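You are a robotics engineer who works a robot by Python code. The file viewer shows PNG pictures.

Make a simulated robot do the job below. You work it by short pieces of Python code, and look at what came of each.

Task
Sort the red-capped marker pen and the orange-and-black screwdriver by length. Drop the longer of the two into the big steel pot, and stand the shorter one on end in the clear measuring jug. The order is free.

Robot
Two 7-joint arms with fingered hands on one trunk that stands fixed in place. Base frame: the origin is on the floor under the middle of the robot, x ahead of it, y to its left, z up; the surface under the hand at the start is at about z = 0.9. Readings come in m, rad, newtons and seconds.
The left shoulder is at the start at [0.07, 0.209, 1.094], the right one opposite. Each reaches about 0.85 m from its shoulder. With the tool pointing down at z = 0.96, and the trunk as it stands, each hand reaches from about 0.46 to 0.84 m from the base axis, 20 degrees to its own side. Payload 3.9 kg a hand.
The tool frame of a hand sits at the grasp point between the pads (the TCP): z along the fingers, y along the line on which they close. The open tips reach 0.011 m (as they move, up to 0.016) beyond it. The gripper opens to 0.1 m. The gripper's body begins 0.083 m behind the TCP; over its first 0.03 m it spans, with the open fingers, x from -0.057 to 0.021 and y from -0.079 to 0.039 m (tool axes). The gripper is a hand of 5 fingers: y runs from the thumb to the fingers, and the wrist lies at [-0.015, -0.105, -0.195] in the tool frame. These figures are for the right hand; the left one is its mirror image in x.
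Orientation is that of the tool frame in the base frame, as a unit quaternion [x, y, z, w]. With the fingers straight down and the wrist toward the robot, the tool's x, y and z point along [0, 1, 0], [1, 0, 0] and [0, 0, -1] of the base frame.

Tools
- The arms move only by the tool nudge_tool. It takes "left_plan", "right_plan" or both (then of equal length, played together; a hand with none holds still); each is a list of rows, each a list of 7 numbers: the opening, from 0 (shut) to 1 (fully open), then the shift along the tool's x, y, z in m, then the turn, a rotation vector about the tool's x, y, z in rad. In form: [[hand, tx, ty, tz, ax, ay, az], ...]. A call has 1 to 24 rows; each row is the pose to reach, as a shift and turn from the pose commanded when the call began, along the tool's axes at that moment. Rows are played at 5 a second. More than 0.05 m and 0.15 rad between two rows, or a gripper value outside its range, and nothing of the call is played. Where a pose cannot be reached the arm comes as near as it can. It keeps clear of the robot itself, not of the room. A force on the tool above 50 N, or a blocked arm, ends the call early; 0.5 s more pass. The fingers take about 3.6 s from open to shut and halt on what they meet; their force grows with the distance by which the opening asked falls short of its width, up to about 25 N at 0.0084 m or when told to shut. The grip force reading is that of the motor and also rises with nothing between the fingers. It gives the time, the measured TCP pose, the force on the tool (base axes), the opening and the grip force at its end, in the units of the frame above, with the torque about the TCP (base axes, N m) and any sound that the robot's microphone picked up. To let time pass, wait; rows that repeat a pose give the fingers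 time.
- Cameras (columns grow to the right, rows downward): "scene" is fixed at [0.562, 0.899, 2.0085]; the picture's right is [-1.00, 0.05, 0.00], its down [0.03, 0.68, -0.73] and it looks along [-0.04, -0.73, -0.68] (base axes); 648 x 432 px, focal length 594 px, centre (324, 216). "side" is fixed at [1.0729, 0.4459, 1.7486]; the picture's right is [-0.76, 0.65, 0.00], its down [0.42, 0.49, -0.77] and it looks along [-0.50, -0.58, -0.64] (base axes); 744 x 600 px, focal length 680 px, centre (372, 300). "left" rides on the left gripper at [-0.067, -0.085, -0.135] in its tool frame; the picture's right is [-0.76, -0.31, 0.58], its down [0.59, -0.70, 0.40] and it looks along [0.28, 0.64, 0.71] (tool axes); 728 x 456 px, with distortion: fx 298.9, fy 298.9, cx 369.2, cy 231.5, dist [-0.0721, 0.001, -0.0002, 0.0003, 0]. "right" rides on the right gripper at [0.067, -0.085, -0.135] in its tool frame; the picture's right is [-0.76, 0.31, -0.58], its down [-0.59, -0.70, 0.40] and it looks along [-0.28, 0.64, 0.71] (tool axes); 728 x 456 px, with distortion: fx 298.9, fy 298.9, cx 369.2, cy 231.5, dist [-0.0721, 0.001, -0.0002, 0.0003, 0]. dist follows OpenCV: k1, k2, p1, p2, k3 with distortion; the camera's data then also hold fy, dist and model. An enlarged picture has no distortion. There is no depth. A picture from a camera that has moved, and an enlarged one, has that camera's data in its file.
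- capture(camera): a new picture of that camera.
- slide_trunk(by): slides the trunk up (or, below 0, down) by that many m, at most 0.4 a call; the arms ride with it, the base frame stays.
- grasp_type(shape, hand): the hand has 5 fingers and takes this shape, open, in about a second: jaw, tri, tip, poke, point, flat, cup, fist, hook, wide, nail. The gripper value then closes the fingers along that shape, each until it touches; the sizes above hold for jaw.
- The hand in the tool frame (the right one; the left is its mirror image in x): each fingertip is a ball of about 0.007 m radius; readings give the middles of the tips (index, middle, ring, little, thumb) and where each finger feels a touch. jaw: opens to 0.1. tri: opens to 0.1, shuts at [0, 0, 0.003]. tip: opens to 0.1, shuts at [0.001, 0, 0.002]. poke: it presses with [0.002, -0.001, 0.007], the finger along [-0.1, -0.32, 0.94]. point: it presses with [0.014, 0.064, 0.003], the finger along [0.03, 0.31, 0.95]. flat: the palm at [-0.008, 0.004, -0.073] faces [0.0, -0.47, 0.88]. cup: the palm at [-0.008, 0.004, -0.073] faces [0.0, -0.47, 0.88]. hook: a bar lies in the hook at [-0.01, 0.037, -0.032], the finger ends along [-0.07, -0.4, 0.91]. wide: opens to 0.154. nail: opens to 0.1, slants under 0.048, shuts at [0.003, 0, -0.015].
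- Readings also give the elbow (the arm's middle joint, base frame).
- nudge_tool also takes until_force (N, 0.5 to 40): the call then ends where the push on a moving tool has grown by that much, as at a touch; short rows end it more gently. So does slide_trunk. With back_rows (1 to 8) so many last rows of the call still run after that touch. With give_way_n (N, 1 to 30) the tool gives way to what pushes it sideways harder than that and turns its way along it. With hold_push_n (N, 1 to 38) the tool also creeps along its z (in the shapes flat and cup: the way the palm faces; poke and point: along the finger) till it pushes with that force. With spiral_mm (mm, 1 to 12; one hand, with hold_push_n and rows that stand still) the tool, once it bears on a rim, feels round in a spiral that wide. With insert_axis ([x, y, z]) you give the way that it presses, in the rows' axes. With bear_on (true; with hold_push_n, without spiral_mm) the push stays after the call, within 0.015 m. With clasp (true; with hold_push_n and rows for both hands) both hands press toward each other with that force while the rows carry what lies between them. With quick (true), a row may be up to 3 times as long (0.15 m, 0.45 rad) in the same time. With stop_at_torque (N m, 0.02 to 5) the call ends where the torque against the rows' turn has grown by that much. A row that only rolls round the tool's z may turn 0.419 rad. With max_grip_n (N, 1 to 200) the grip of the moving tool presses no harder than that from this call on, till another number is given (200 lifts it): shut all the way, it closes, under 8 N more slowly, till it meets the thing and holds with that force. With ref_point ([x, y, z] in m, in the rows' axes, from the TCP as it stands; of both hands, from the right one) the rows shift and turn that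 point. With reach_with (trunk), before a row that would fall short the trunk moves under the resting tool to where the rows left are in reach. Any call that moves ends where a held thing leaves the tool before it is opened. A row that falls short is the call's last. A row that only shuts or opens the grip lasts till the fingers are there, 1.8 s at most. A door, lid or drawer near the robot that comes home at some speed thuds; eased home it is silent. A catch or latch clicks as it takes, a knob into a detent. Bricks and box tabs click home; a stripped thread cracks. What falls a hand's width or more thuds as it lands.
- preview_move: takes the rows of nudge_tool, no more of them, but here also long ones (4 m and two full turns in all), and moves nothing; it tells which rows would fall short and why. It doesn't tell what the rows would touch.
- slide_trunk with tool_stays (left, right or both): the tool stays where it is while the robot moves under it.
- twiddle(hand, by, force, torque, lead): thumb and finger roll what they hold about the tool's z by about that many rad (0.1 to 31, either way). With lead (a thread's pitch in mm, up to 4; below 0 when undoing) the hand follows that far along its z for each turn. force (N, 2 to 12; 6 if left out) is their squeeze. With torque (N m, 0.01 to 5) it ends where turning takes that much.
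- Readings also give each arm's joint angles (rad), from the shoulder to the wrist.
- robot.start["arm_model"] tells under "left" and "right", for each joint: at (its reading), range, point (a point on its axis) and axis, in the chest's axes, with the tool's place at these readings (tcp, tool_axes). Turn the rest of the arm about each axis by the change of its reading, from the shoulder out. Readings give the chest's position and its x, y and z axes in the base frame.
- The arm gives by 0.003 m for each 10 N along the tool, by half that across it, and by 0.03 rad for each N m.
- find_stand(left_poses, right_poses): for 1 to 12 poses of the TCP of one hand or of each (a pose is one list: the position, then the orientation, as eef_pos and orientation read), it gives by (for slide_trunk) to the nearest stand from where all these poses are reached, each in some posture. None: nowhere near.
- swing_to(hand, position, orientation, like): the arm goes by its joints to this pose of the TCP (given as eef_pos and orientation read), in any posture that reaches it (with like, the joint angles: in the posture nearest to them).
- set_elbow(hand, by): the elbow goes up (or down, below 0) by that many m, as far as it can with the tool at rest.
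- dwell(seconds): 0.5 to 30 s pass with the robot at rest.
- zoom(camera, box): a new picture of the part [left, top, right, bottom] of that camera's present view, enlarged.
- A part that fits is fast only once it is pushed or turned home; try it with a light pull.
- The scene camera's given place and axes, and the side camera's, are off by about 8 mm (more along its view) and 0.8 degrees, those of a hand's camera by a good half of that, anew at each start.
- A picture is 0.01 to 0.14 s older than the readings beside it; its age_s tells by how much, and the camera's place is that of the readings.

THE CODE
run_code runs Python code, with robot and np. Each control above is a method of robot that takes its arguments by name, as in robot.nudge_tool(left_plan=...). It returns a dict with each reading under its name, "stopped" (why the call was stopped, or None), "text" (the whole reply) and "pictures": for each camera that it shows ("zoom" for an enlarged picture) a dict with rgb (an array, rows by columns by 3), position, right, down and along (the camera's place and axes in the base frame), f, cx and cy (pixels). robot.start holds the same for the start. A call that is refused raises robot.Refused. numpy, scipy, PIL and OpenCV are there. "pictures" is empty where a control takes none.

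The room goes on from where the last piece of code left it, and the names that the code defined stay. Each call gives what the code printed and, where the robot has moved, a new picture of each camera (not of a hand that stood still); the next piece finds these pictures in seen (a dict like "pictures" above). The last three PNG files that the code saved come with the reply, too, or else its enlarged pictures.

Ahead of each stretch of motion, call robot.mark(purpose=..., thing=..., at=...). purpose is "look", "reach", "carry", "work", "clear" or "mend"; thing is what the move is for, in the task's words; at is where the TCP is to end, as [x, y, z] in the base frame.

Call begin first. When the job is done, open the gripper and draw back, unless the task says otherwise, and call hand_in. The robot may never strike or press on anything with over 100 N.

Request:
begin()

```text
The code runs in /workdir/runs/start0.
t: 0.0
left_eef_pos: [0.4172, 0.1183, 1.3812]
left_orientation: [0.725, 0.689, 0.0, 0.0]
left_contact_force: [0.9, 0.1, 0.2]
left_ft_torque: [0.0, -0.02, 0.01]
left_width: 0.0998
left_grasp_force: 0.0
left_shape: jaw
left_fingertips: [[-0.0059, 0.0555, -0.0001], [0.0107, 0.0566, 0.0038], [0.0282, 0.0583, 0.0], [0.0438, 0.0526, -0.0203], [0.0008, -0.0567, 0.0027]]
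left_joint angles: [2.96, 0.485, 1.11, 1.241, -0.197, -2.108, 1.335]
left_elbow: [0.1291, 0.3206, 1.3564]
right_eef_pos: [0.4066, -0.2481, 1.3017]
right_orientation: [0.725, 0.689, 0.001, 0.0]
right_contact_force: [0.0, -0.3, 0.3]
right_ft_torque: [0.03, 0.0, -0.03]
right_width: 0.0998
right_grasp_force: 0.1
right_shape: jaw
right_fingertips: [[0.0059, 0.0552, -0.0003], [-0.0115, 0.057, 0.0041], [-0.0279, 0.0572, 0.0003], [-0.0429, 0.0537, -0.0205], [0.0003, -0.0583, 0.0032]]
right_joint angles: [2.96, 0.977, 1.14, 1.665, -0.414, -2.185, 1.436]
right_elbow: [0.1133, -0.432, 1.2756]
trunk travel left (down, up): [-0.736, 0.104]
chest position: [-0.0008, -0.0001, 1.0933]
chest axes: [[1.0, 0.0, 0.0], [0.0, 1.0, 0.0], [0.0, 0.0, 1.0]]
at 0 s; pictures: scene, right, left, side
```

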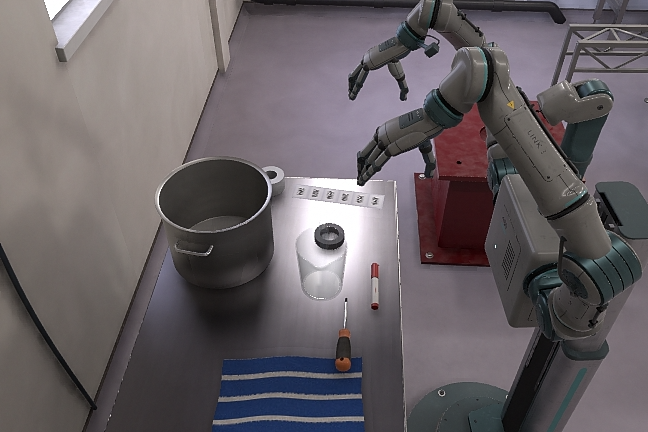

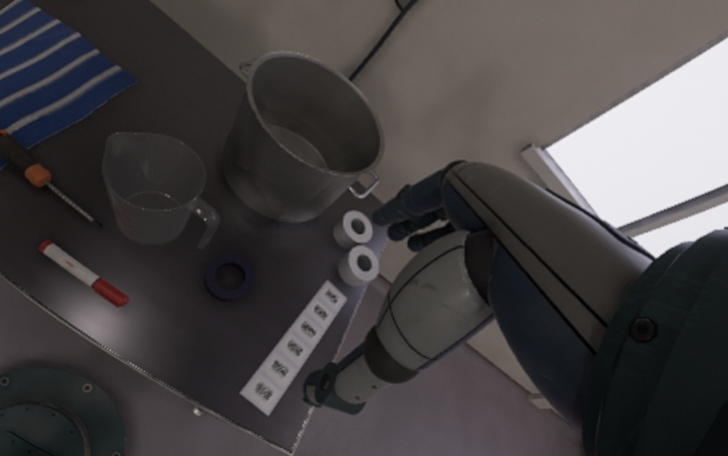

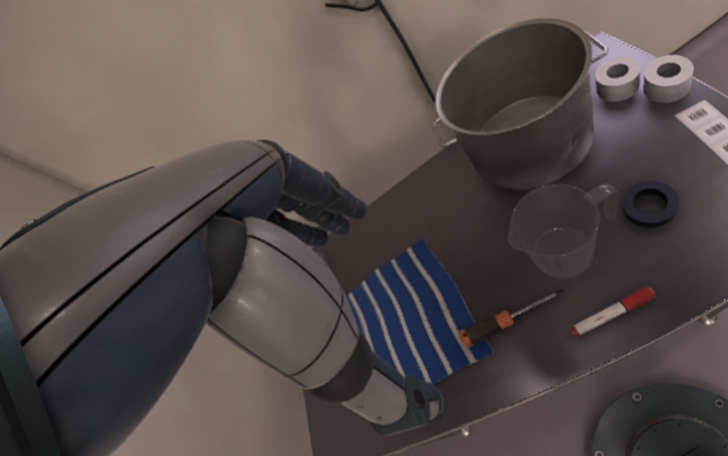

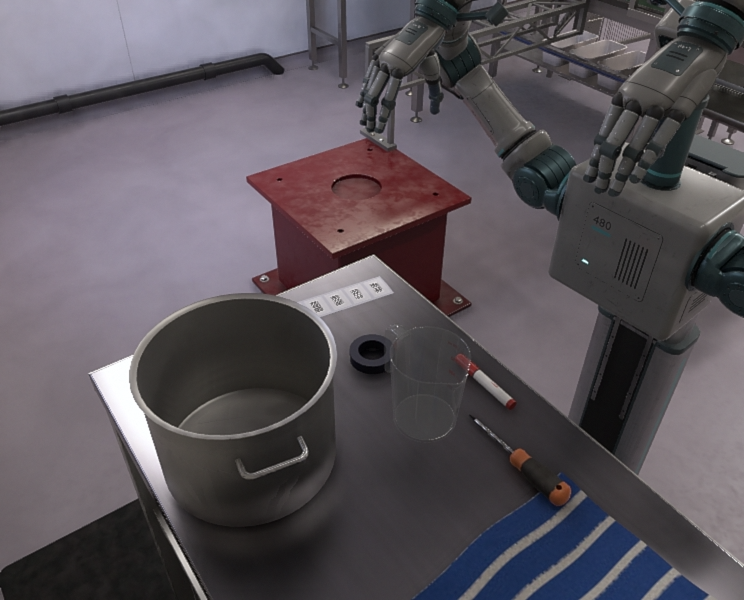

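```python
from PIL import Image
print(robot.start.keys())
for k,v in robot.start['pictures'].items():
    print(k,{a:b for a,b in v.items() if a!='rgb'})
print(robot.start['arm_model'])
Z={}
def zoom(name,cam,box):
    r=robot.zoom(camera=cam,box=box); p=r['pictures']['zoom']; Z[name]=p
    Image.fromarray(np.array(p['rgb']).astype(np.uint8)).save(name+'.png')
    print(name,np.array(p['rgb']).shape,{a:b for a,b in p.items() if a!='rgb'})
zoom('sc1','scene',[285,245,435,385])
zoom('sd1','side',[430,330,610,520])
zoom('l1','left',[440,250,680,380])
```

```text
dict_keys(['stopped', 'text', 't', 'left_eef_pos', 'left_orientation', 'left_contact_force', 'left_ft_torque', 'left_width', 'left_grasp_force', 'left_shape', 'left_fingertips', 'left_joint angles', 'left_elbow', 'right_eef_pos', 'right_orientation', 'right_contact_force', 'right_ft_torque', 'right_width', 'right_grasp_force', 'right_shape', 'right_fingertips', 'right_joint angles', 'right_elbow', 'trunk travel left (down, up)', 'chest position', 'chest axes', 'pictures', 'arm_model'])
scene {'position': array([0.562 , 0.899 , 2.0085]), 'right': array([-0.9989,  0.0478,  0.    ]), 'down': array([ 0.0325,  0.6804, -0.7321]), 'along': array([-0.035 , -0.7313, -0.6812]), 'f': 593.5, 'cx': 324.0, 'cy': 216.0, 'age_s': 0.085}
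right {'position': array([ 0.3247, -0.1773,  1.4348]), 'right': array([ 0.2704, -0.7705,  0.5772]), 'down': array([-0.7308, -0.5546, -0.398 ]), 'along': array([ 0.6268, -0.3142, -0.7129]), 'f': 298.9, 'cx': 369.2, 'cy': 231.5, 'fy': 298.9, 'dist': array([-0.0721,  0.001 , -0.0002,  0.0003,  0.    ]), 'model': 'radial', 'age_s': 0.022}
left {'position': array([0.3272, 0.0561, 1.5162]), 'right': array([-0.3446, -0.7405, -0.577 ]), 'down': array([-0.6728,  0.6234, -0.3981]), 'along': array([ 0.6546,  0.251 , -0.7131]), 'f': 298.9, 'cx': 369.2, 'cy': 231.5, 'fy': 298.9, 'dist': array([-0.0721,  0.001 , -0.0002,  0.0003,  0.    ]), 'model': 'radial', 'age_s': 0.025}
side {'position': array([1.0729, 0.4459, 1.7486]), 'right': array([-0.7601,  0.6499,  0.    ]), 'down': array([ 0.4151,  0.4855, -0.7694]), 'along': array([-0.5   , -0.5848, -0.6388]), 'f': 679.5, 'cx': 372.0, 'cy': 300.0, 'age_s': 0.049}
{'left': {'at': [2.96008, 0.48538, 1.10951, 1.24163, -0.19652, -2.10766, 1.3357], 'range': [[-1.15192, 2.96706], [-0.40143, 2.56563], [-2.56563, 2.56563], [0.03491, 2.51327], [-2.86234, 2.86234], [-2.86234, 2.86234], [-3.00197, 3.00197]], 'point': [[0.07, 0.1395, 0.0], [0.07, 0.2087, 0.0], [0.0838, 0.2491, 0.0752], [0.1312, 0.3196, 0.2605], [0.1887, 0.2758, 0.3458], [0.3118, 0.1386, 0.4818], [0.3448, 0.137, 0.4379]], 'axis': [[0.0, -1.0, 0.0], [-0.9836, 0.0, 0.1805], [-0.1597, -0.4665, -0.87], [0.8433, 0.3937, -0.3659], [-0.5372, 0.5988, -0.594], [-0.9824, -0.1527, -0.1075], [-0.6012, 0.0301, 0.7985]], 'slides': [False, False, False, False, False, False, False], 'tcp': [0.4161, 0.1184, 0.2869], 'tool_axes': [[0.05, 0.9988, 0.0], [0.9988, -0.05, 0.0002], [0.0002, 0.0, -1.0]]}, 'right': {'at': [2.96008, 0.97669, 1.13883, 1.66522, -0.41399, -2.18533, 1.43693], 'range': [[-1.15192, 2.96706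], [-0.40143, 2.56563], [-2.56563, 2.56563], [0.03491, 2.51327], [-2.86234, 2.86234], [-2.86234, 2.86234], [-3.00197, 3.00197]], 'point': [[0.07, -0.1395, 0.0], [0.07, -0.2087, 0.0], [0.0787, -0.2804, 0.0476], [0.1153, -0.4324, 0.1783], [0.1776, -0.3925, 0.2622], [0.3003, -0.2587, 0.4019], [0.3334, -0.2603, 0.358]], 'axis': [[0.0, -1.0, 0.0], [0.9836, 0.0, -0.1805], [0.101, -0.8287, 0.5505], [-0.8306, 0.2343, 0.5052], [0.5357, 0.5841, 0.6098], [0.9794, -0.1643, 0.1172], [0.6013, -0.0296, -0.7985]], 'slides': [False, False, False, False, False, False, False], 'tcp': [0.4062, -0.2489, 0.207], 'tool_axes': [[0.0496, 0.9988, 0.0003], [0.9988, -0.0496, 0.0002], [0.0002, 0.0002, -1.0]]}}
sc1 (432, 648, 3) {'position': array([0.562 , 0.899 , 2.0085]), 'right': array([-0.9989,  0.0478,  0.    ]), 'down': array([ 0.0325,  0.6804, -0.7321]), 'along': array([-0.035 , -0.7313, -0.6812]), 'f': 1831.2, 'cx': 212.9, 'cy': -89.5, 'age_s': 0.085}
sd1 (600, 744, 3) {'position': array([1.0729, 0.4459, 1.7486]), 'right': array([-0.7601,  0.6499,  0.    ]), 'down': array([ 0.4151,  0.4855, -0.7694]), 'along': array([-0.5   , -0.5848, -0.6388]), 'f': 2145.9, 'cx': -95.4, 'cy': -94.7, 'age_s': 0.049}
l1 (453, 728, 3) {'position': array([0.3272, 0.0561, 1.5162]), 'right': array([-0.3446, -0.7405, -0.577 ]), 'down': array([-0.6728,  0.6234, -0.3981]), 'along': array([ 0.6546,  0.251 , -0.7131]), 'f': 771.3, 'cx': -183.5, 'cy': -15.4, 'age_s': 0.025}
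at 0 s; pictures: sc1.png, sd1.png, l1.png
```

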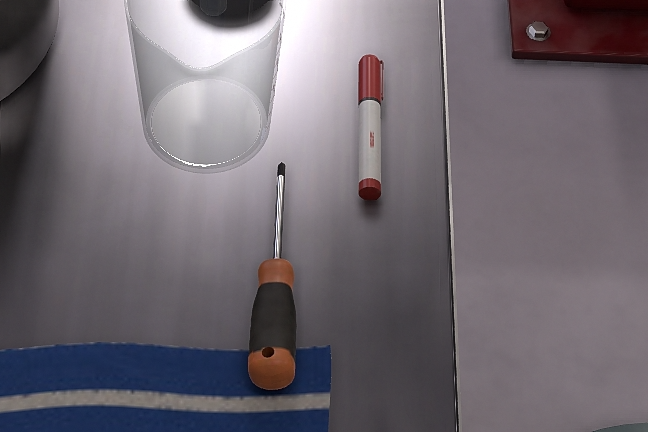

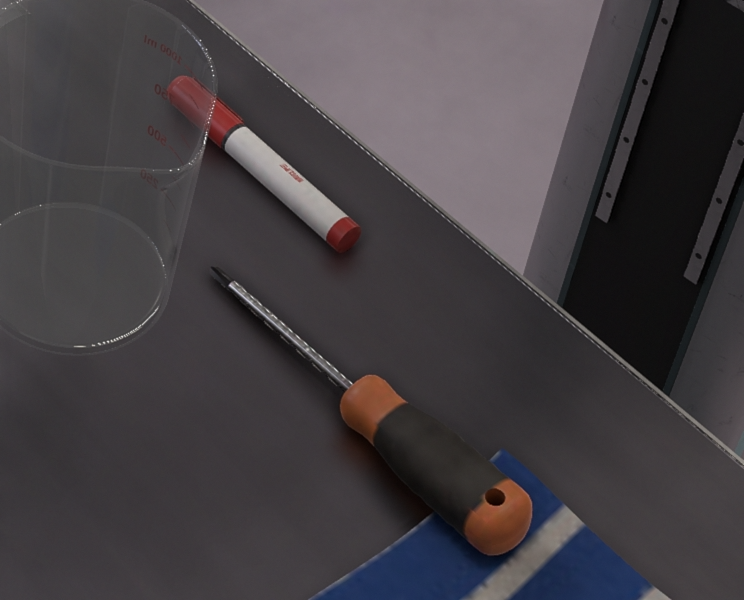

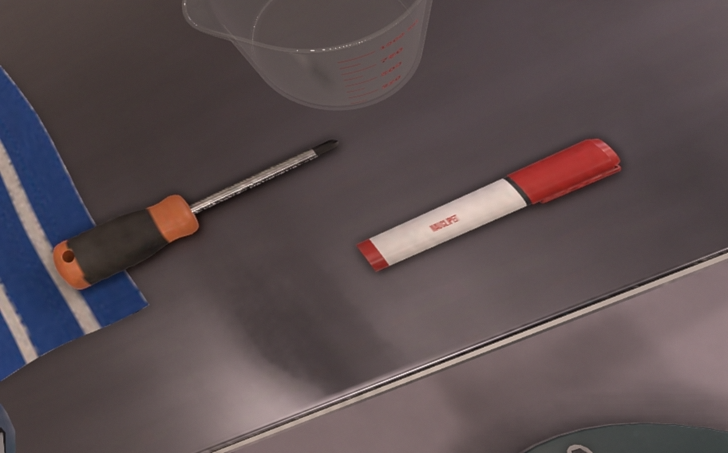

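```python
zoom('r1','right',[0,110,240,320])
zoom('l2','left',[490,165,640,290])
zoom('sd2','side',[360,305,500,450])
```

```text
r1 (453, 728, 3) {'position': array([ 0.3247, -0.1773,  1.4348]), 'right': array([ 0.2704, -0.7705,  0.5772]), 'down': array([-0.7308, -0.5546, -0.398 ]), 'along': array([ 0.6268, -0.3142, -0.7129]), 'f': 536.6, 'cx': 882.5, 'cy': 263.5, 'age_s': 0.022}
l2 (453, 728, 3) {'position': array([0.3272, 0.0561, 1.5162]), 'right': array([-0.3446, -0.7405, -0.577 ]), 'down': array([-0.6728,  0.6234, -0.3981]), 'along': array([ 0.6546,  0.251 , -0.7131]), 'f': 1006.6, 'cx': -332.7, 'cy': 240.9, 'age_s': 0.025}
sd2 (600, 744, 3) {'position': array([1.0729, 0.4459, 1.7486]), 'right': array([-0.7601,  0.6499,  0.    ]), 'down': array([ 0.4151,  0.4855, -0.7694]), 'along': array([-0.5   , -0.5848, -0.6388]), 'f': 2811.9, 'cx': 132.0, 'cy': -20.7, 'age_s': 0.049}
at 0 s; pictures: r1.png, l2.png, sd2.png
```

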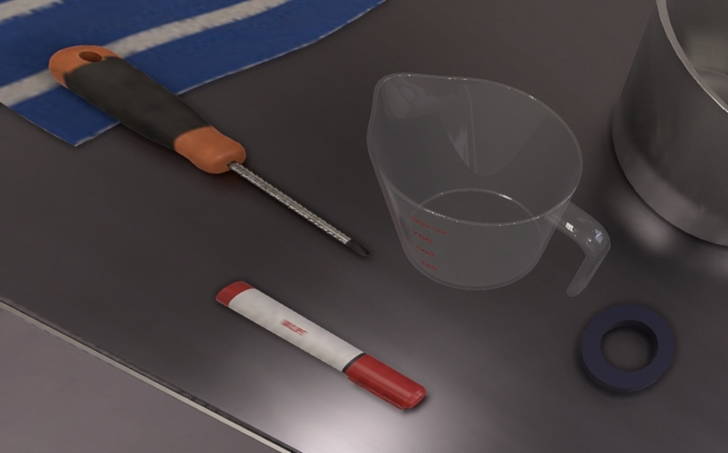

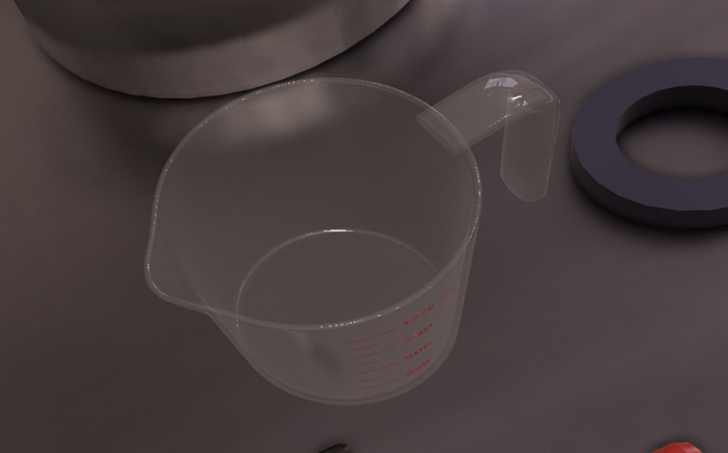

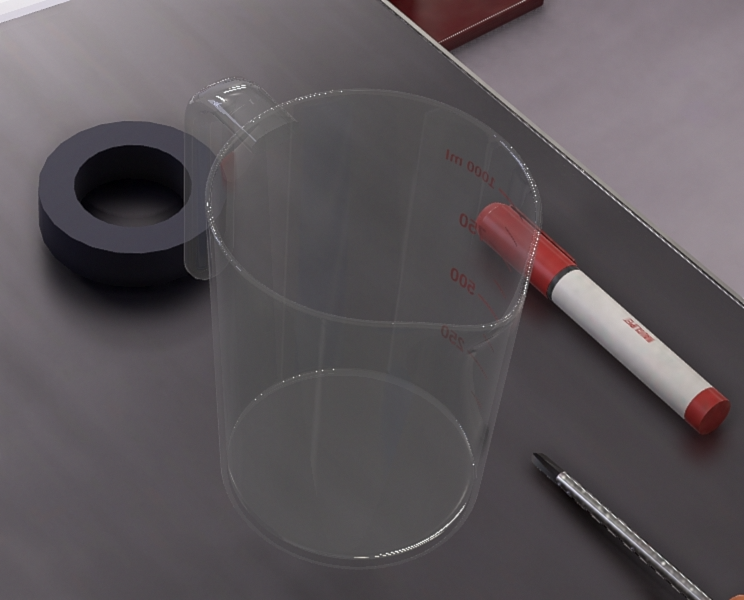

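```python
zoom('sc2','scene',[270,205,375,310])
zoom('sc3','scene',[135,140,300,300])
zoom('l3','left',[420,5,640,200])
```

```text
sc2 (432, 648, 3) {'position': array([0.562 , 0.899 , 2.0085]), 'right': array([-0.9989,  0.0478,  0.    ]), 'down': array([ 0.0325,  0.6804, -0.7321]), 'along': array([-0.035 , -0.7313, -0.6812]), 'f': 2441.6, 'cx': 330.2, 'cy': 45.3, 'age_s': 0.085}
sc3 (432, 648, 3) {'position': array([0.562 , 0.899 , 2.0085]), 'right': array([-0.9989,  0.0478,  0.    ]), 'down': array([ 0.0325,  0.6804, -0.7321]), 'along': array([-0.035 , -0.7313, -0.6812]), 'f': 1602.3, 'cx': 611.5, 'cy': 205.2, 'age_s': 0.085}
l3 (453, 728, 3) {'position': array([0.3272, 0.0561, 1.5162]), 'right': array([-0.3446, -0.7405, -0.577 ]), 'down': array([-0.6728,  0.6234, -0.3981]), 'along': array([ 0.6546,  0.251 , -0.7131]), 'f': 594.3, 'cx': 4.8, 'cy': 516.1, 'age_s': 0.025}
at 0 s; pictures: sc2.png, sc3.png, l3.png
```

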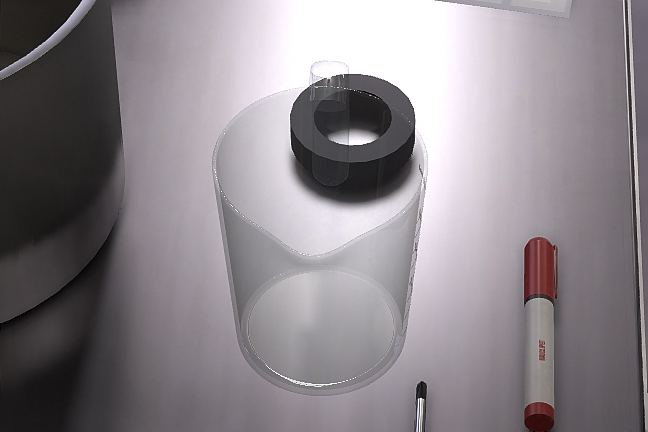

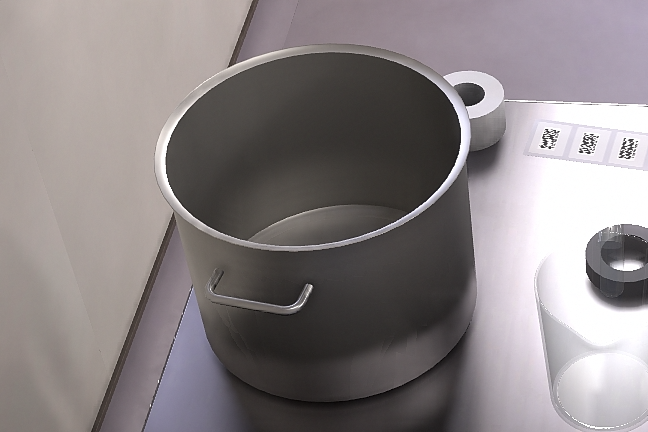

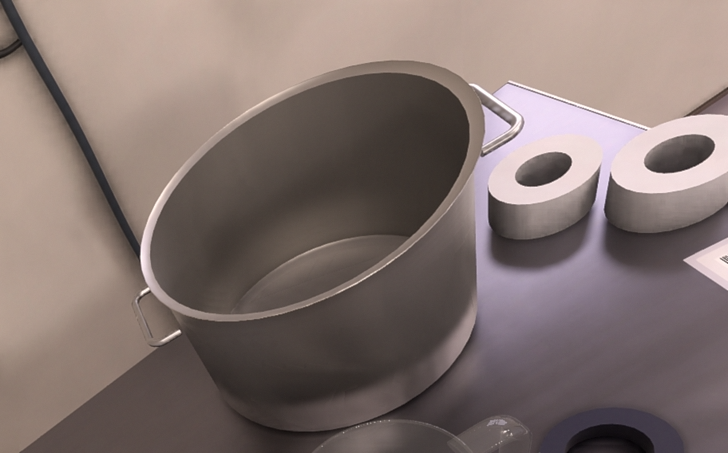

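```python
import cv2
from scipy.spatial.transform import Rotation as Rot
from scipy.optimize import least_squares
np.set_printoptions(precision=4,suppress=True)
def ray(p,uv):
    u,v=uv
    if 'dist' in p and p.get('dist') is not None:
        K=np.array([[p['f'],0,p['cx']],[0,p.get('fy',p['f']),p['cy']],[0,0,1]])
        x,y=cv2.undistortPoints(np.array([[[u,v]]],float),K,np.array(p['dist'],float))[0,0]
    else:
        x=(u-p['cx'])/p['f']; y=(v-p['cy'])/p['f']
    d=np.array(p['along'])+x*np.array(p['right'])+y*np.array(p['down'])
    return np.array(p['position']),d/np.linalg.norm(d)
def proj(p,X):
    d=np.array(X)-p['position']; z=d@p['along']; x=d@p['right']/z; y=d@p['down']/z
    if 'dist' in p and p.get('dist') is not None:
        k1,k2,p1,p2,k3=p['dist']; r2=x*x+y*y; s=1+k1*r2+k2*r2*r2
        x,y=x*s+2*p1*x*y+p2*(r2+2*x*x), y*s+p1*(r2+2*y*y)+2*p2*x*y
    return np.array([p['cx']+p['f']*x,p['cy']+p['f']*y]).T
def tri(obs):
    A=np.zeros((3,3));b=np.zeros(3);rs=[]
    for p,uv in obs:
        if isinstance(p,str):p=Z[p]
        o,d=ray(p,uv);M=np.eye(3)-np.outer(d,d);A+=M;b+=M@o;rs.append((o,M))
    X=np.linalg.solve(A,b)
    return X,np.array([np.linalg.norm(M@(X-o)) for o,M in rs])
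def onz(p,uv,z):
    if isinstance(p,str):p=Z[p]
    o,d=ray(p,uv);return o+d*(z-o[2])/d[2]
pts={'sd_tip':[('sc1',(281,163)),('sd1',(211,267)),('l1',(339,142)),('r1',(370,255))],
'sd_neck':[('sc1',(277,262)),('sd1',(352,388)),('l1',(193,210)),('r1',(233,166))],
'sd_butt':[('sc1',(271,381)),('sd1',(510,531)),('l1',(60,269)),('r1',(58,58))],
'sd_hole':[('sc1',(268,353)),('sd1',(494,497)),('l1',(68,256)),('r1',(91,56))],
'pen_end':[('sc1',(370,192)),('sd1',(347,237)),('l1',(366,258)),('r1',(226,291))],
'pen_cap':[('sc1',(369,59)),('sd1',(177,87)),('l1',(612,154)),('r1',(419,399))],
'pen_ring':[('sc1',(370,102)),('sd1',(231,134)),('l1',(519,191)),('r1',(354,365))],
'pen_logo':[('sc1',(372,139)),('sd1',(292,173)),('l1',(445,222)),('r1',(294,328))],
}
for k,o in pts.items():
    print(k,*tri(o))
    print('   hands',*tri(o[2:]),' fixed',*tri(o[:2]))
    print('   ',[onz(p,uv,0.91) for p,uv in o])
```

```text
sd_tip [ 0.476  -0.0022  0.9057] [0.0104 0.0059 0.0059 0.0096]
   hands [ 0.4716 -0.0054  0.9331] [0.0046 0.0046]  fixed [ 0.4645 -0.0175  0.8806] [0.0001 0.0001]
    [array([0.467 , 0.0062, 0.91  ]), array([ 0.4852, -0.0017,  0.91  ]), array([ 0.4724, -0.007 ,  0.91  ]), array([0.4833, 0.0023, 0.91  ])]
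sd_neck [0.4859 0.0978 0.9135] [0.0092 0.0054 0.0031 0.0075]
   hands [0.4837 0.0935 0.9305] [0.0036 0.0036]  fixed [0.4758 0.0861 0.8918] [0.001 0.001]
    [array([0.4768, 0.0982, 0.91  ]), array([0.4892, 0.0946, 0.91  ]), array([0.4853, 0.0952, 0.91  ]), array([0.4941, 0.1045, 0.91  ])]
sd_butt [0.4966 0.2003 0.9199] [0.0084 0.0072 0.003  0.0061]
   hands [0.4923 0.1928 0.9398] [0.0004 0.0004]  fixed [0.4874 0.1895 0.897 ] [0. 0.]
    [array([0.4883, 0.1977, 0.91  ]), array([0.4964, 0.1934, 0.91  ]), array([0.5004, 0.1998, 0.91  ]), array([0.5028, 0.2151, 0.91  ])]
sd_hole [0.499  0.1868 0.9333] [0.0093 0.0044 0.0026 0.0072]
   hands [0.4976 0.1809 0.9472] [0.0034 0.0034]  fixed [0.4892 0.1781 0.9135] [0.0005 0.0005]
    [array([0.4888, 0.1751, 0.91  ]), array([0.4872, 0.1774, 0.91  ]), array([0.505 , 0.1894, 0.91  ]), array([0.5147, 0.2085, 0.91  ])]
pen_end [0.4113 0.034  0.9114] [0.0101 0.0071 0.0052 0.0093]
   hands [0.4096 0.0302 0.9374] [0.0044 0.0044]  fixed [0.3983 0.0182 0.8858] [0.0001 0.0001]
    [array([0.4019, 0.0373, 0.91  ]), array([0.4171, 0.03  , 0.91  ]), array([0.4089, 0.0295, 0.91  ]), array([0.419 , 0.0415, 0.91  ])]
pen_cap [ 0.398  -0.1001  0.9121] [0.0107 0.0074 0.0082 0.0118]
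   hands [ 0.3956 -0.0981  0.9472] [0.0067 0.0067]  fixed [ 0.3838 -0.1204  0.8847] [0.0003 0.0003]
    [array([ 0.3877, -0.0979,  0.91  ]), array([ 0.4042, -0.1035,  0.91  ]), array([ 0.393 , -0.1071,  0.91  ]), array([ 0.4082, -0.0928,  0.91  ])]
pen_ring [ 0.4025 -0.0539  0.913 ] [0.0109 0.0083 0.006  0.0102]
   hands [ 0.4004 -0.0538  0.9431] [0.0048 0.0048]  fixed [ 0.3879 -0.0746  0.8843] [0.0002 0.0002]
    [array([ 0.392, -0.052,  0.91 ]), array([ 0.4081, -0.0593,  0.91  ]), array([ 0.3996, -0.0595,  0.91  ]), array([ 0.4107, -0.0459,  0.91  ])]
pen_logo [ 0.4058 -0.0116  0.919 ] [0.0108 0.0058 0.0062 0.0099]
   hands [ 0.4047 -0.0145  0.9467] [0.0048 0.0048]  fixed [ 0.3922 -0.0272  0.8943] [0. 0.]
    [array([ 0.3946, -0.0142,  0.91  ]), array([ 0.4047, -0.0185,  0.91  ]), array([ 0.4046, -0.0184,  0.91  ]), array([ 0.416 , -0.0025,  0.91  ])]
at 0 s; pictures: none, as the robot has not moved
```

```python
S=robot.start; P0=S['pictures']
def pose(r,h): return np.array(r[h+'_eef_pos']),Rot.from_quat(r[h+'_orientation'])
def tipsw(r,h):
    p,R=pose(r,h); return p+R.apply(np.array(r[h+'_fingertips']))
def zoom(name,cam,box,marks=None):
    r=robot.zoom(camera=cam,box=[int(b) for b in box]); p=r['pictures']['zoom']; Z[name]=p; p['cam']=cam
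    im=np.array(p['rgb']).astype(np.uint8).copy()
    if marks is not None:
        for X in marks:
            u,v=proj(p,X); cv2.circle(im,(int(round(u)),int(round(v))),2,(0,255,0),-1)
            print(name,np.round([u,v],1))
    Image.fromarray(im).save(name+'.png')
zoom('fl_sc','scene',[345,110,465,190],tipsw(S,'left'))
zoom('fr_sc','scene',[330,40,435,110],tipsw(S,'right'))
zoom('fr_sd','side',[345,55,455,145],tipsw(S,'right'))
```

```text
fl_sc [ 51.5 315.2]
fl_sc [ 49.3 358.3]
fl_sc [ 46.2 384.7]
fl_sc [ 69.3 365.6]
fl_sc [409.9 336.3]
fr_sc [ 88.2 353.1]
fr_sc [ 81.9 338.2]
fr_sc [ 80.7 305.5]
fr_sc [ 90.7 234.3]
fr_sc [400.8 354.2]
fr_sd [255.  515.4]
fr_sd [199.9 508.2]
fr_sd [154.4 466.8]
fr_sd [125.8 352.3]
fr_sd [622.9 387.7]
at 0 s; pictures: fl_sc.png, fr_sc.png, fr_sd.png
```

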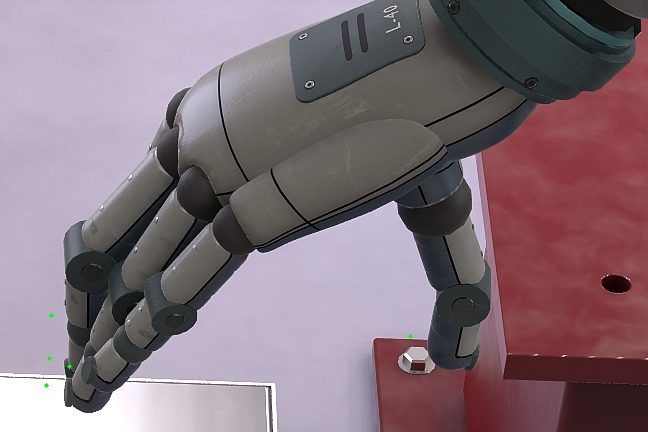

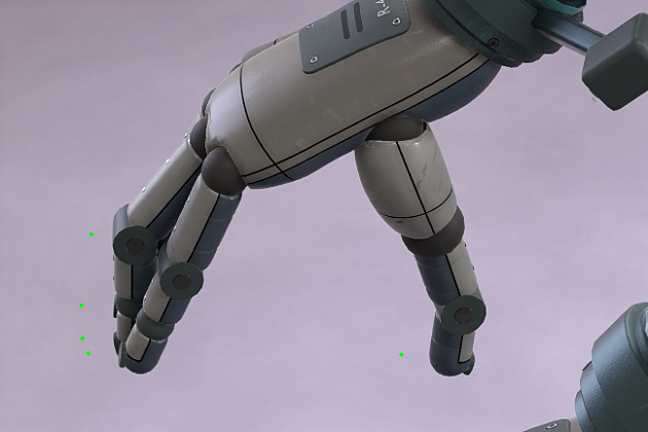

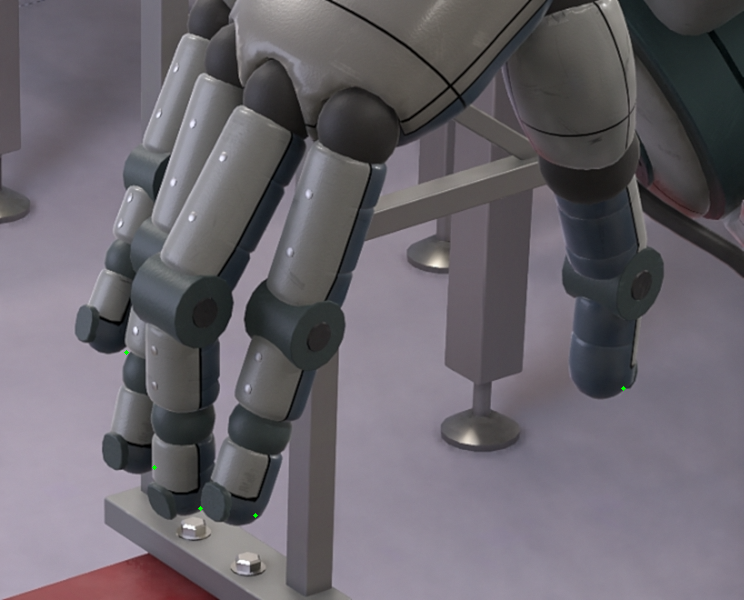

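```python
zoom('b_sc','scene',[255,150,405,250])
zoom('b_sd','side',[290,240,410,335])
zoom('b_r','right',[220,200,400,456])
```

```text
at 0 s; pictures: b_sc.png, b_sd.png, b_r.png
```

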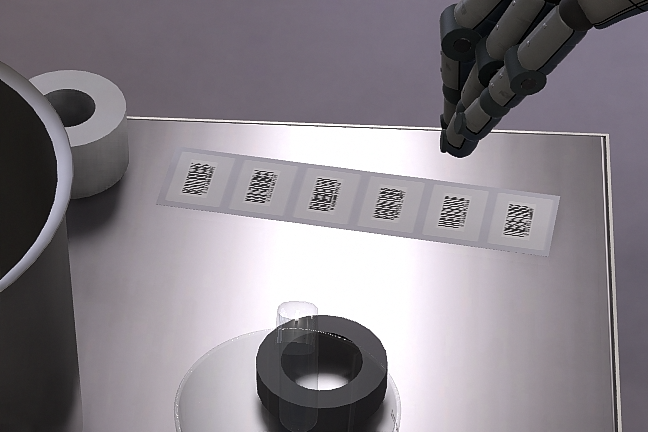

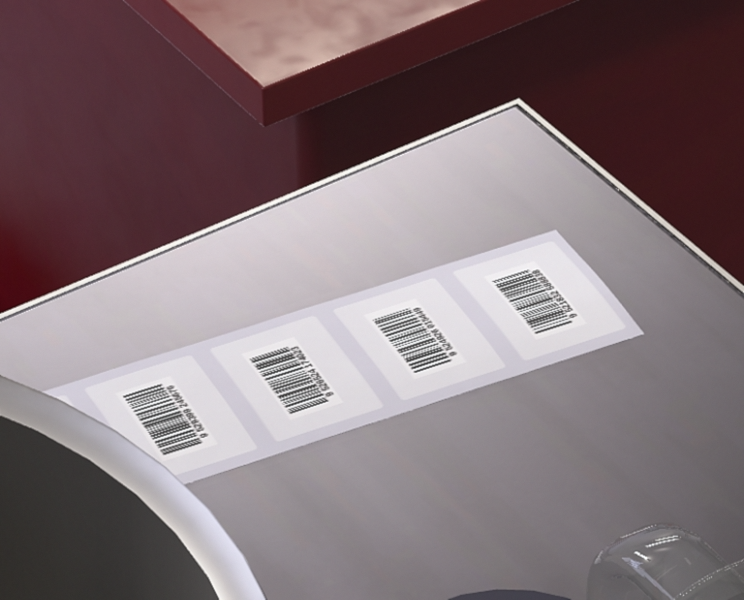

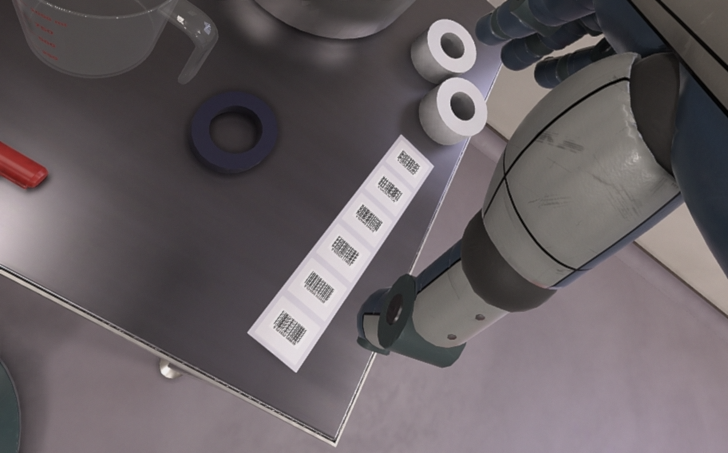

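```python
zoom('fl_sd','side',[570,100,700,205],tipsw(S,'left'))
zoom('c_l','left',[340,225,520,395])
zoom('c_sc','scene',[205,325,375,432])
```

```text
fl_sd [131.9 453. ]
fl_sd [195.8 508.7]
fl_sd [272.9 532.4]
fl_sd [392.2 458.9]
fl_sd [512.2 307.8]
at 0 s; pictures: fl_sd.png, c_l.png, c_sc.png
```

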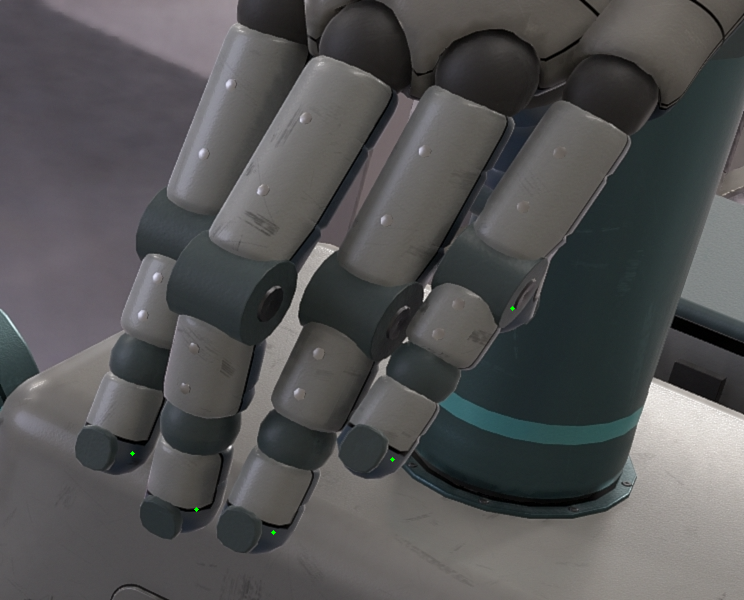

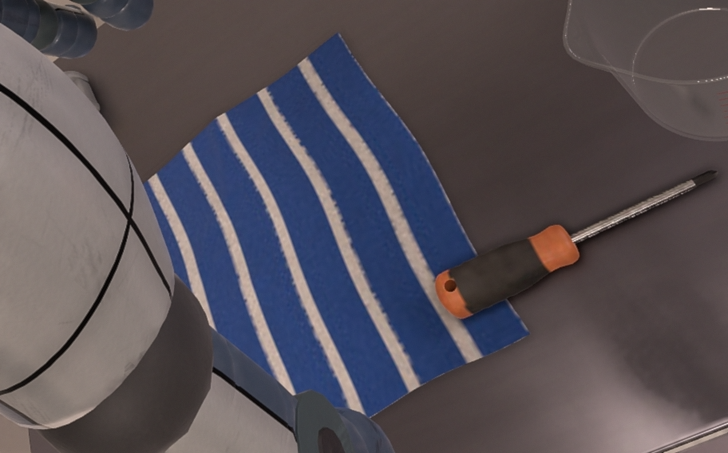

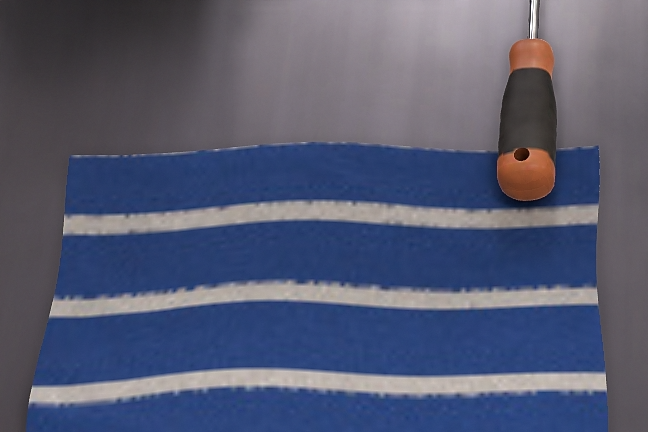

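```python
zoom('b_l','left',[585,20,728,240])
zoom('c_r','right',[0,0,200,180])
zoom('p_r','right',[210,35,400,230])
```

```text
at 0 s; pictures: b_l.png, c_r.png, p_r.png
```

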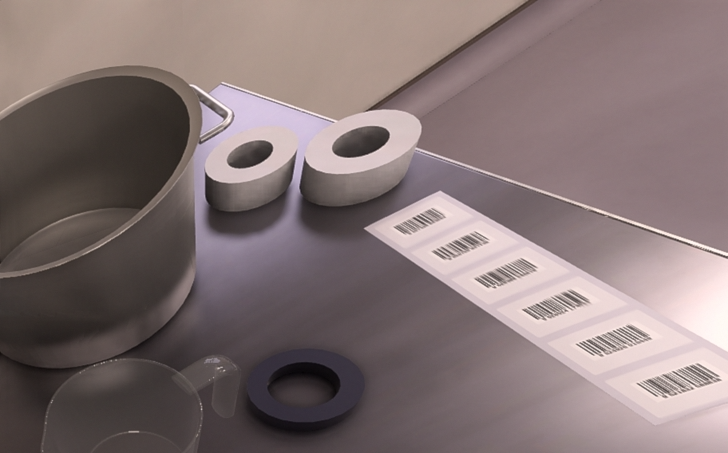

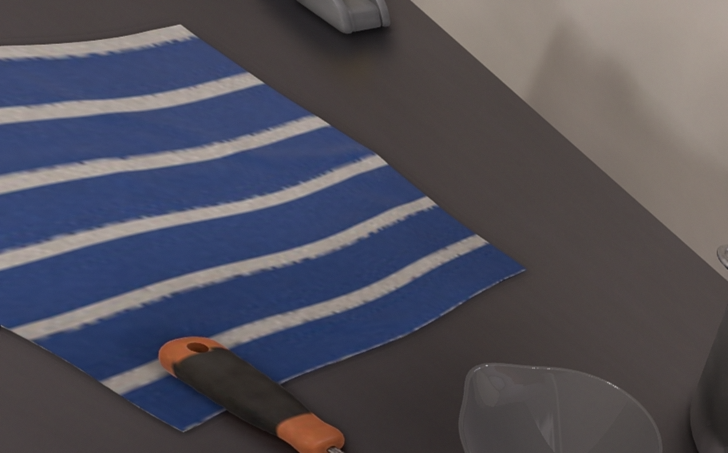

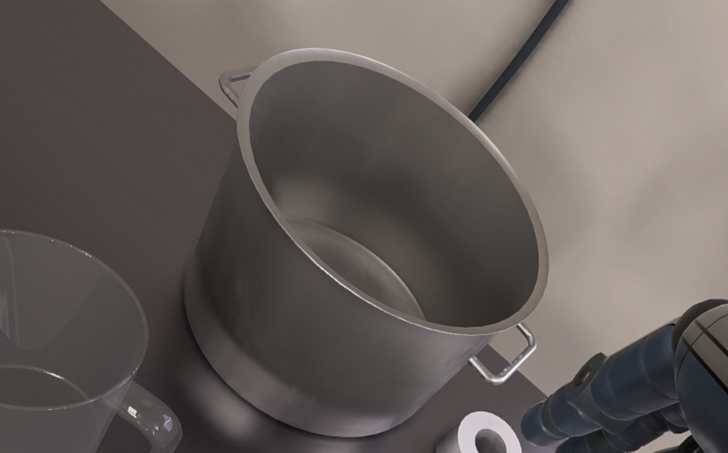

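```python
for n,c in dict(sc1='scene',sd1='side',l1='left',r1='right',l2='left',sd2='side',sc2='scene',sc3='scene',l3='left').items(): Z[n]['cam']=c
cams=['scene','side','left','right']
corr={c:np.zeros(6) for c in cams}
def C(p,cr=None,cam=None):
    if isinstance(p,str):p=Z[p]
    c=(cr or corr)[cam or p['cam']]
    M=np.array([p['right'],p['down'],p['along']]).T
    U,_,Vt=np.linalg.svd(M);M=U@Vt
    M2=M@Rot.from_rotvec(c[3:]).as_matrix()
    q=dict(p);q['position']=np.array(p['position'])+M@c[:3];q['right'],q['down'],q['along']=M2.T
    return q
tl=tipsw(S,'left');tr=tipsw(S,'right')
known=[('fr_sc',(449,357),tr[4]),('fr_sc',(141,356),tr[0]),('fl_sc',(449,351),tl[4]),('fl_sc',(88,392),tl[2]),
('fr_sd',(599,371),tr[4]),('fr_sd',(237,499),tr[0]),('fr_sd',(184,492),tr[1]),('fl_sd',(119,442),tl[0]),('fl_sd',(185,500),tl[1]),('fl_sd',(263,521),tl[2])]
feat=dict(pts)
feat.update({
'T_b1':[('b_sc',(560,196)),('b_sd',(556,230)),('b_r',(297,372))],
'T_b2':[('b_sc',(549,256)),('b_sd',(644,334)),('b_r',(247,333)),('b_l',(655,425))],
'T_b3':[('b_sc',(181,148)),('b_r',(434,166)),('b_l',(441,191))],
'T_b4':[('b_sc',(156,204)),('b_r',(401,135)),('b_l',(364,228))],
'corner':[('b_sc',(608,134)),('b_sd',(519,100)),('b_r',(336,446))],
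'cl1':[('c_sc',(599,146)),('c_l',(529,334)),('c_r',(184,431)),('sd1',(499,451))],
'cl2':[('c_sc',(70,155)),('c_l',(339,33)),('c_r',(526,270))],
'tape':[('sc2',(352,116)),('sd2',(132,185)),('b_l',(304,384)),('b_r',(233,131))],
'roll':[('b_l',(362,141)),('b_r',(462,106)),('sc3',(467,93))],
})
wt={'sd_butt':0.25,'pen_cap':0.4,'pen_end':0.5,'pen_ring':0.3,'sd_neck':0.3}
def ba():
    names=list(feat)
    X0=np.array([tri([(C(p),uv) for p,uv in feat[n]])[0] for n in names])
    def res(x):
        cr={c:x[6*i:6*i+6] for i,c in enumerate(cams)};zt=x[24];X=x[25:].reshape(-1,3);out=[]
        cache={}
        def G(p):
            if p not in cache: cache[p]=C(p,cr)
            return cache[p]
        for c in cams:
            s=1 if c in('scene','side') else .55
            out+=list(cr[c]/(s*np.array([.005,.005,.009,.009,.009,.009])))
        for p,uv,Xk in known:
            q=G(p);d=np.linalg.norm(Xk-q['position']);out+=list((proj(q,Xk)-uv)/q['f']*d/0.0012)
        for n,Xi in zip(names,X):
            for p,uv in feat[n]:
                q=G(p);o,d=ray(q,uv);e=np.cross(d,Xi-o);out+=list(e/0.0007*wt.get(n,1))
            if n.startswith('T_'): out.append((Xi[2]-zt)/0.0005)
        out.append((zt-0.9)/0.02)
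        return np.array(out)
    s=least_squares(res,np.r_[np.concatenate([corr[c] for c in cams]),0.9,X0.ravel()],loss='soft_l1',f_scale=2,x_scale=0.01)
    for i,c in enumerate(cams): corr[c]=s.x[6*i:6*i+6]; print(c,corr[c])
    sd=np.sqrt(np.diag(np.linalg.inv(s.jac.T@s.jac)))
    print('table',s.x[24],sd[24],'cost',s.cost)
    out={}
    for i,n in enumerate(names):
        X,e=tri([(C(p),uv) for p,uv in feat[n]]);out[n]=X;print(n,X,e,sd[25+3*i:28+3*i])
    return out
W=ba()
print('len',np.linalg.norm(W['sd_tip']-W['sd_butt']),np.linalg.norm(W['pen_end']-W['pen_cap']))
```

```text
scene [-0.0009 -0.0057 -0.0003 -0.0037 -0.0115 -0.0064]
side [-0.0011  0.0005  0.0036 -0.002   0.0058 -0.0015]
left [-0.0012  0.0012  0.0144 -0.0019 -0.0054 -0.0007]
right [ 0.0053  0.0013 -0.0058 -0.001   0.0013 -0.0008]
table 0.9048625122716303 0.0028384707144206794 cost 37.345319809255884
sd_tip [0.4819 0.0019 0.9072] [0.0006 0.0007 0.0008 0.001 ] [0.0015 0.0018 0.0026]
sd_neck [0.4914 0.1015 0.9159] [0.0007 0.0002 0.0009 0.0007] [0.002  0.0021 0.0034]
sd_butt [0.5015 0.2034 0.9228] [0.0009 0.0027 0.0023 0.0049] [0.0023 0.0023 0.0038]
sd_hole [0.504  0.1899 0.9361] [0.0006 0.0004 0.0004 0.0003] [0.0016 0.0017 0.0026]
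pen_end [0.4173 0.0378 0.9137] [0.0003 0.0011 0.0002 0.0014] [0.0017 0.0019 0.0029]
pen_cap [ 0.4044 -0.0961  0.9131] [0.0012 0.0006 0.0021 0.0011] [0.0017 0.0022 0.0032]
pen_ring [ 0.4088 -0.0499  0.9144] [0.0006 0.0014 0.001  0.0012] [0.0019 0.0023 0.0035]
pen_logo [ 0.412  -0.0077  0.9209] [0.     0.0007 0.0005 0.0003] [0.0015 0.0018 0.0026]
T_b1 [ 0.3502 -0.3653  0.905 ] [0.0002 0.0002 0.0004] [0.0016 0.0028 0.0029]
T_b2 [ 0.3636 -0.3072  0.9046] [0.0003 0.0002 0.0002 0.0004] [0.0016 0.0025 0.0028]
T_b3 [ 0.5995 -0.4237  0.9061] [0.0015 0.0014 0.0001] [0.0016 0.0031 0.0029]
T_b4 [ 0.6151 -0.368   0.9042] [0.0001 0.0003 0.0004] [0.0016 0.0028 0.0029]
corner [ 0.3104 -0.4293  0.9029] [0.     0.0001 0.0001] [0.0018 0.0032 0.0032]
cl1 [0.4584 0.166  0.9049] [0.0009 0.0007 0.0003 0.0008] [0.0016 0.0017 0.0027]
cl2 [0.759  0.1604 0.9049] [0.0002 0.0002 0.    ] [0.002  0.0019 0.0031]
tape [ 0.5127 -0.1993  0.9236] [0.0014 0.0006 0.001  0.0028] [0.0014 0.0022 0.0026]
roll [ 0.6709 -0.4131  0.9516] [0.0005 0.0007 0.0008] [0.0016 0.003  0.003 ]
len 0.20305487862450097 0.13453187113006443
at 0 s; pictures: none, as the robot has not moved
```

```python
def fitcircle(obs,x0,fixz=None):
    def res(x):
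        z=x[2] if fixz is None else fixz
        return [np.linalg.norm(onz(C(p),uv,z)[:2]-x[:2])-x[3] for p,uvs in obs for uv in uvs]
    s=least_squares(res,x0);print(s.x,np.abs(s.fun).max());return s.x
jr=fitcircle([('sd2',[(206,205),(345,89),(542,212),(250,123),(480,127),(240,275),(330,318)]),
 ('sc2',[(211,162),(428,165),(250,107),(310,86),(226,205),(412,205)]),
 ('l2',[(320,77),(482,195),(200,125),(420,101),(440,275),(340,328)]),
 ('r1',[(582,163),(520,91),(540,217),(480,228),(560,121)])],[.53,-.04,1.05,.06])
jb=fitcircle([('sd2',[(228,460),(340,369),(474,468),(360,558),(270,530),(440,535),(430,398),(265,391)]),
 ('sc2',[(247,330),(395,328),(320,385),(320,271)]),
 ('l2',[(335,230),(237,305),(265,255),(420,254)]),('r1',[(470,189),(425,203),(525,207)])],[.53,-.04,.91,.05])
jo=fitcircle([('sd2',[(355,570),(270,541),(440,547)]),('sc2',[(320,395),(265,375),(375,376)]),('l2',[(350,405),(290,393),(410,388)]),('r1',[(475,290),(430,278)])],[.53,-.04,.91,.05])
pr=fitcircle([('sc3',[(155,160),(330,44),(471,135),(290,252),(200,84),(410,218)]),
 ('l3',[(141,258),(400,61),(484,125),(220,321),(250,118),(400,250)]),
 ('p_r',[(236,120),(315,48),(549,260),(465,334),(440,90),(330,278)])],[.8,-.12,1.12,.13])
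pb=fitcircle([('sc3',[(320,402),(230,373),(440,360)]),('l3',[(305,431),(400,407),(460,360)]),('p_r',[(340,437),(240,395),(190,325)])],[.8,-.12,.9,.13],fixz=.905)
def circ(c,n=72): 
    a=np.linspace(0,2*np.pi,n);return np.c_[c[0]+c[3]*np.cos(a),c[1]+c[3]*np.sin(a),np.full(n,c[2])]
im=np.array(P0['side']['rgb']).astype(np.uint8).copy()
for c in(jr,jb,pr,pb):
    for u,v in proj(C(P0['side'],cam='side'),circ(c)): cv2.circle(im,(int(u),int(v)),1,(0,255,0),-1)
Image.fromarray(im).save('ov.png')
```

```text
[ 0.5384 -0.0412  1.0468  0.0594] 0.0016216854077612947
[ 0.5392 -0.0409  0.9087  0.0463] 0.0032988621658770825
[ 0.5387 -0.0411  0.9063  0.0498] 0.002002614886047735
[ 0.7858 -0.1636  1.1069  0.1355] 0.011945199774494597
[ 0.7879 -0.1674  0.9003  0.129 ] 0.0027842457055072545
at 0 s; pictures: ov.png
```

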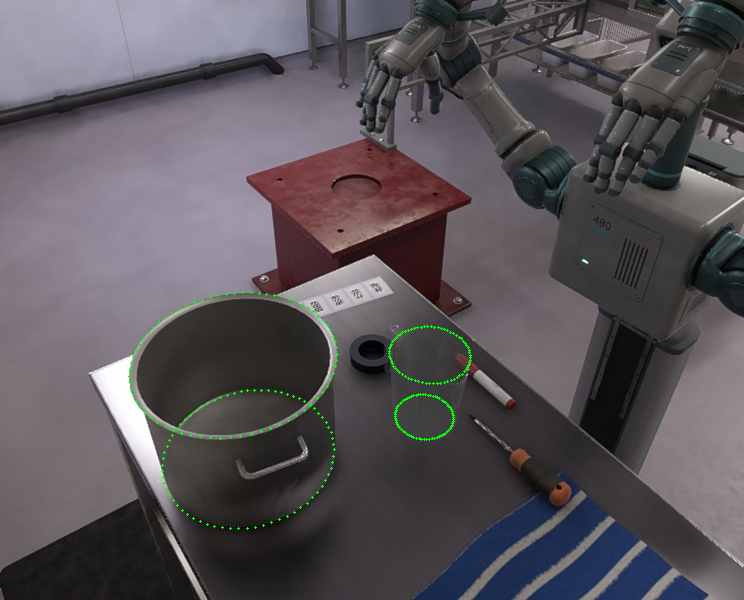

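```python
AM=S['arm_model']
def fk(h,q,chest=(0,0,1.0933),allpts=False):
    m=AM[h];R=np.eye(3);t=np.array(chest,float);ps=[]
    for i in range(7):
        a=np.array(m['axis'][i]);a=a/np.linalg.norm(a);p=np.array(m['point'][i])
        ps.append(R@p+t)
        Ri=Rot.from_rotvec(a*(q[i]-m['at'][i])).as_matrix()
        t=t+R@(p-Ri@p);R=R@Ri
    P=R@np.array(m['tcp'])+t;RR=Rot.from_matrix(R@np.array(m['tool_axes']).T)
    return (P,RR,np.array(ps)) if allpts else (P,RR)
def ik(h,P,R,q0,chest=(0,0,1.0933),w=0.003):
    rg=np.array(AM[h]['range']);q0=np.clip(q0,rg[:,0]+1e-3,rg[:,1]-1e-3)
    def res(q):
        p,r=fk(h,q,chest);return np.r_[p-P,0.2*(r*R.inv()).as_rotvec(),w*(q-q0)]
    s=least_squares(res,q0,bounds=(rg[:,0],rg[:,1]));return s.x,np.linalg.norm(s.fun[:6])
DOWN=Rot.from_matrix(np.array([[0,1,0],[1,0,0],[0,0,-1]]).T)
def Rx(d):return Rot.from_euler('x',d,degrees=True)
def Ry(d):return Rot.from_euler('y',d,degrees=True)
def Rz(d):return Rot.from_euler('z',d,degrees=True)
# yaw about vertical; roll>0: fingers point to the left; pitch>0: fingers point ahead
def ori(yaw=0,roll=0,pitch=0): return Rz(yaw)*Ry(-pitch)*Rx(roll)*DOWN
cmd={h:pose(S,h) for h in('left','right')}
def rows(h,wps):
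    p,R=cmd[h]
    return [[float(g)]+list(map(float,R.inv().apply(np.array(P)-p)))+list(map(float,(R.inv()*Q).as_rotvec())) for P,Q,g in wps]
def prev(h,wps):
    try:
        r=robot.preview_move(**{h+'_plan':rows(h,wps)});print(r['text'])
    except robot.Refused as e: print('refused',e)
print('right screwdriver')
prev('right',[((.49,.10,1.12),ori(-6,10),.7),((.496,.145,1.0),ori(-6,0),.7),((.496,.145,.92),ori(-6,0),.7),((.496,.16,1.1),ori(-6,0),.7),((.65,.0,1.17),ori(0,0),.7),((.786,-.12,1.16),ori(0,0),.7),((.786,-.12,1.01),ori(0,0),.7)])
print('left screwdriver')
prev('left',[((.496,.145,1.0),ori(-6,0),.7),((.496,.145,.92),ori(-6,0),.7),((.496,.16,1.1),ori(-6,0),.7),((.65,.0,1.17),ori(0,0,15),.7),((.786,-.12,1.16),ori(0,0,35),.7),((.786,-.12,1.06),ori(0,0,35),.7)])
print('right pen')
for yw in (45,70,90,110):
  prev('right',[((.405,-.11,1.0),ori(-5.5,35),.7),((.405,-.085,.913),ori(-5.5,35),.7),((.405,-.085,1.05),ori(-5.5,35),.7),((.47,-.07,1.16),ori(yw/2,-10),.7),((.539,-.041,1.2),ori(yw,-55),.7),((.539,-.041,1.03),ori(yw,-55),.7)])
```

```text
right screwdriver
right hand would fall short: row 6, 7 (row 6: the arm is stretched; short by 0.071 m and 0.0 rad; another posture of the arm reaches the last pose; with reach_with the robot looks for a place from which the rows are in reach)
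right fingertips at the last pose, as now bent (base frame): [[0.84, -0.115, 1.008], [0.842, -0.132, 1.004], [0.842, -0.149, 1.009], [0.838, -0.164, 1.03], [0.727, -0.121, 1.006]]
left screwdriver
every row is in reach
left fingertips at the last pose, as now bent (base frame): [[0.83, -0.126, 1.091], [0.834, -0.109, 1.089], [0.833, -0.092, 1.093], [0.816, -0.077, 1.107], [0.739, -0.12, 1.024]]
right pen
right hand would fall short: row 1, 2, 3 (row 1: joint 4 at its end (1 is at the shoulder); short by 0.06 m and 0.105 rad; another posture of the arm reaches the last pose; with reach_with the robot looks for a place from which the rows are in reach)
right fingertips at the last pose, as now bent (base frame): [[0.574, -0.001, 1.024], [0.585, -0.008, 1.035], [0.59, -0.013, 1.052], [0.581, -0.01, 1.076], [0.499, -0.085, 1.027]]
right hand would fall short: row 1, 2, 3 (row 1: joint 4 at its end (1 is at the shoulder); short by 0.06 m and 0.105 rad; another posture of the arm reaches the last pose; with reach_with the robot looks for a place from which the rows are in reach)
right fingertips at the last pose, as now bent (base frame): [[0.553, 0.011, 1.024], [0.566, 0.008, 1.035], [0.573, 0.006, 1.052], [0.563, 0.005, 1.076], [0.521, -0.097, 1.027]]
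right hand would fall short: row 1, 2, 3 (row 1: joint 4 at its end (1 is at the shoulder); short by 0.06 m and 0.105 rad; another posture of the arm reaches the last pose; with reach_with the robot looks for a place from which the rows are in reach)
right fingertips at the last pose, as now bent (base frame): [[0.534, 0.013, 1.024], [0.547, 0.015, 1.035], [0.554, 0.015, 1.052], [0.545, 0.011, 1.076], [0.54, -0.1, 1.027]]
right hand would fall short: row 1, 2, 3 (row 1: joint 4 at its end (1 is at the shoulder); short by 0.06 m and 0.105 rad; another posture of the arm reaches the last pose; with reach_with the robot looks for a place from which the rows are in reach)
right fingertips at the last pose, as now bent (base frame): [[0.516, 0.009, 1.024], [0.527, 0.015, 1.035], [0.534, 0.017, 1.052], [0.527, 0.01, 1.076], [0.56, -0.096, 1.027]]
at 0 s; pictures: scene, side
```

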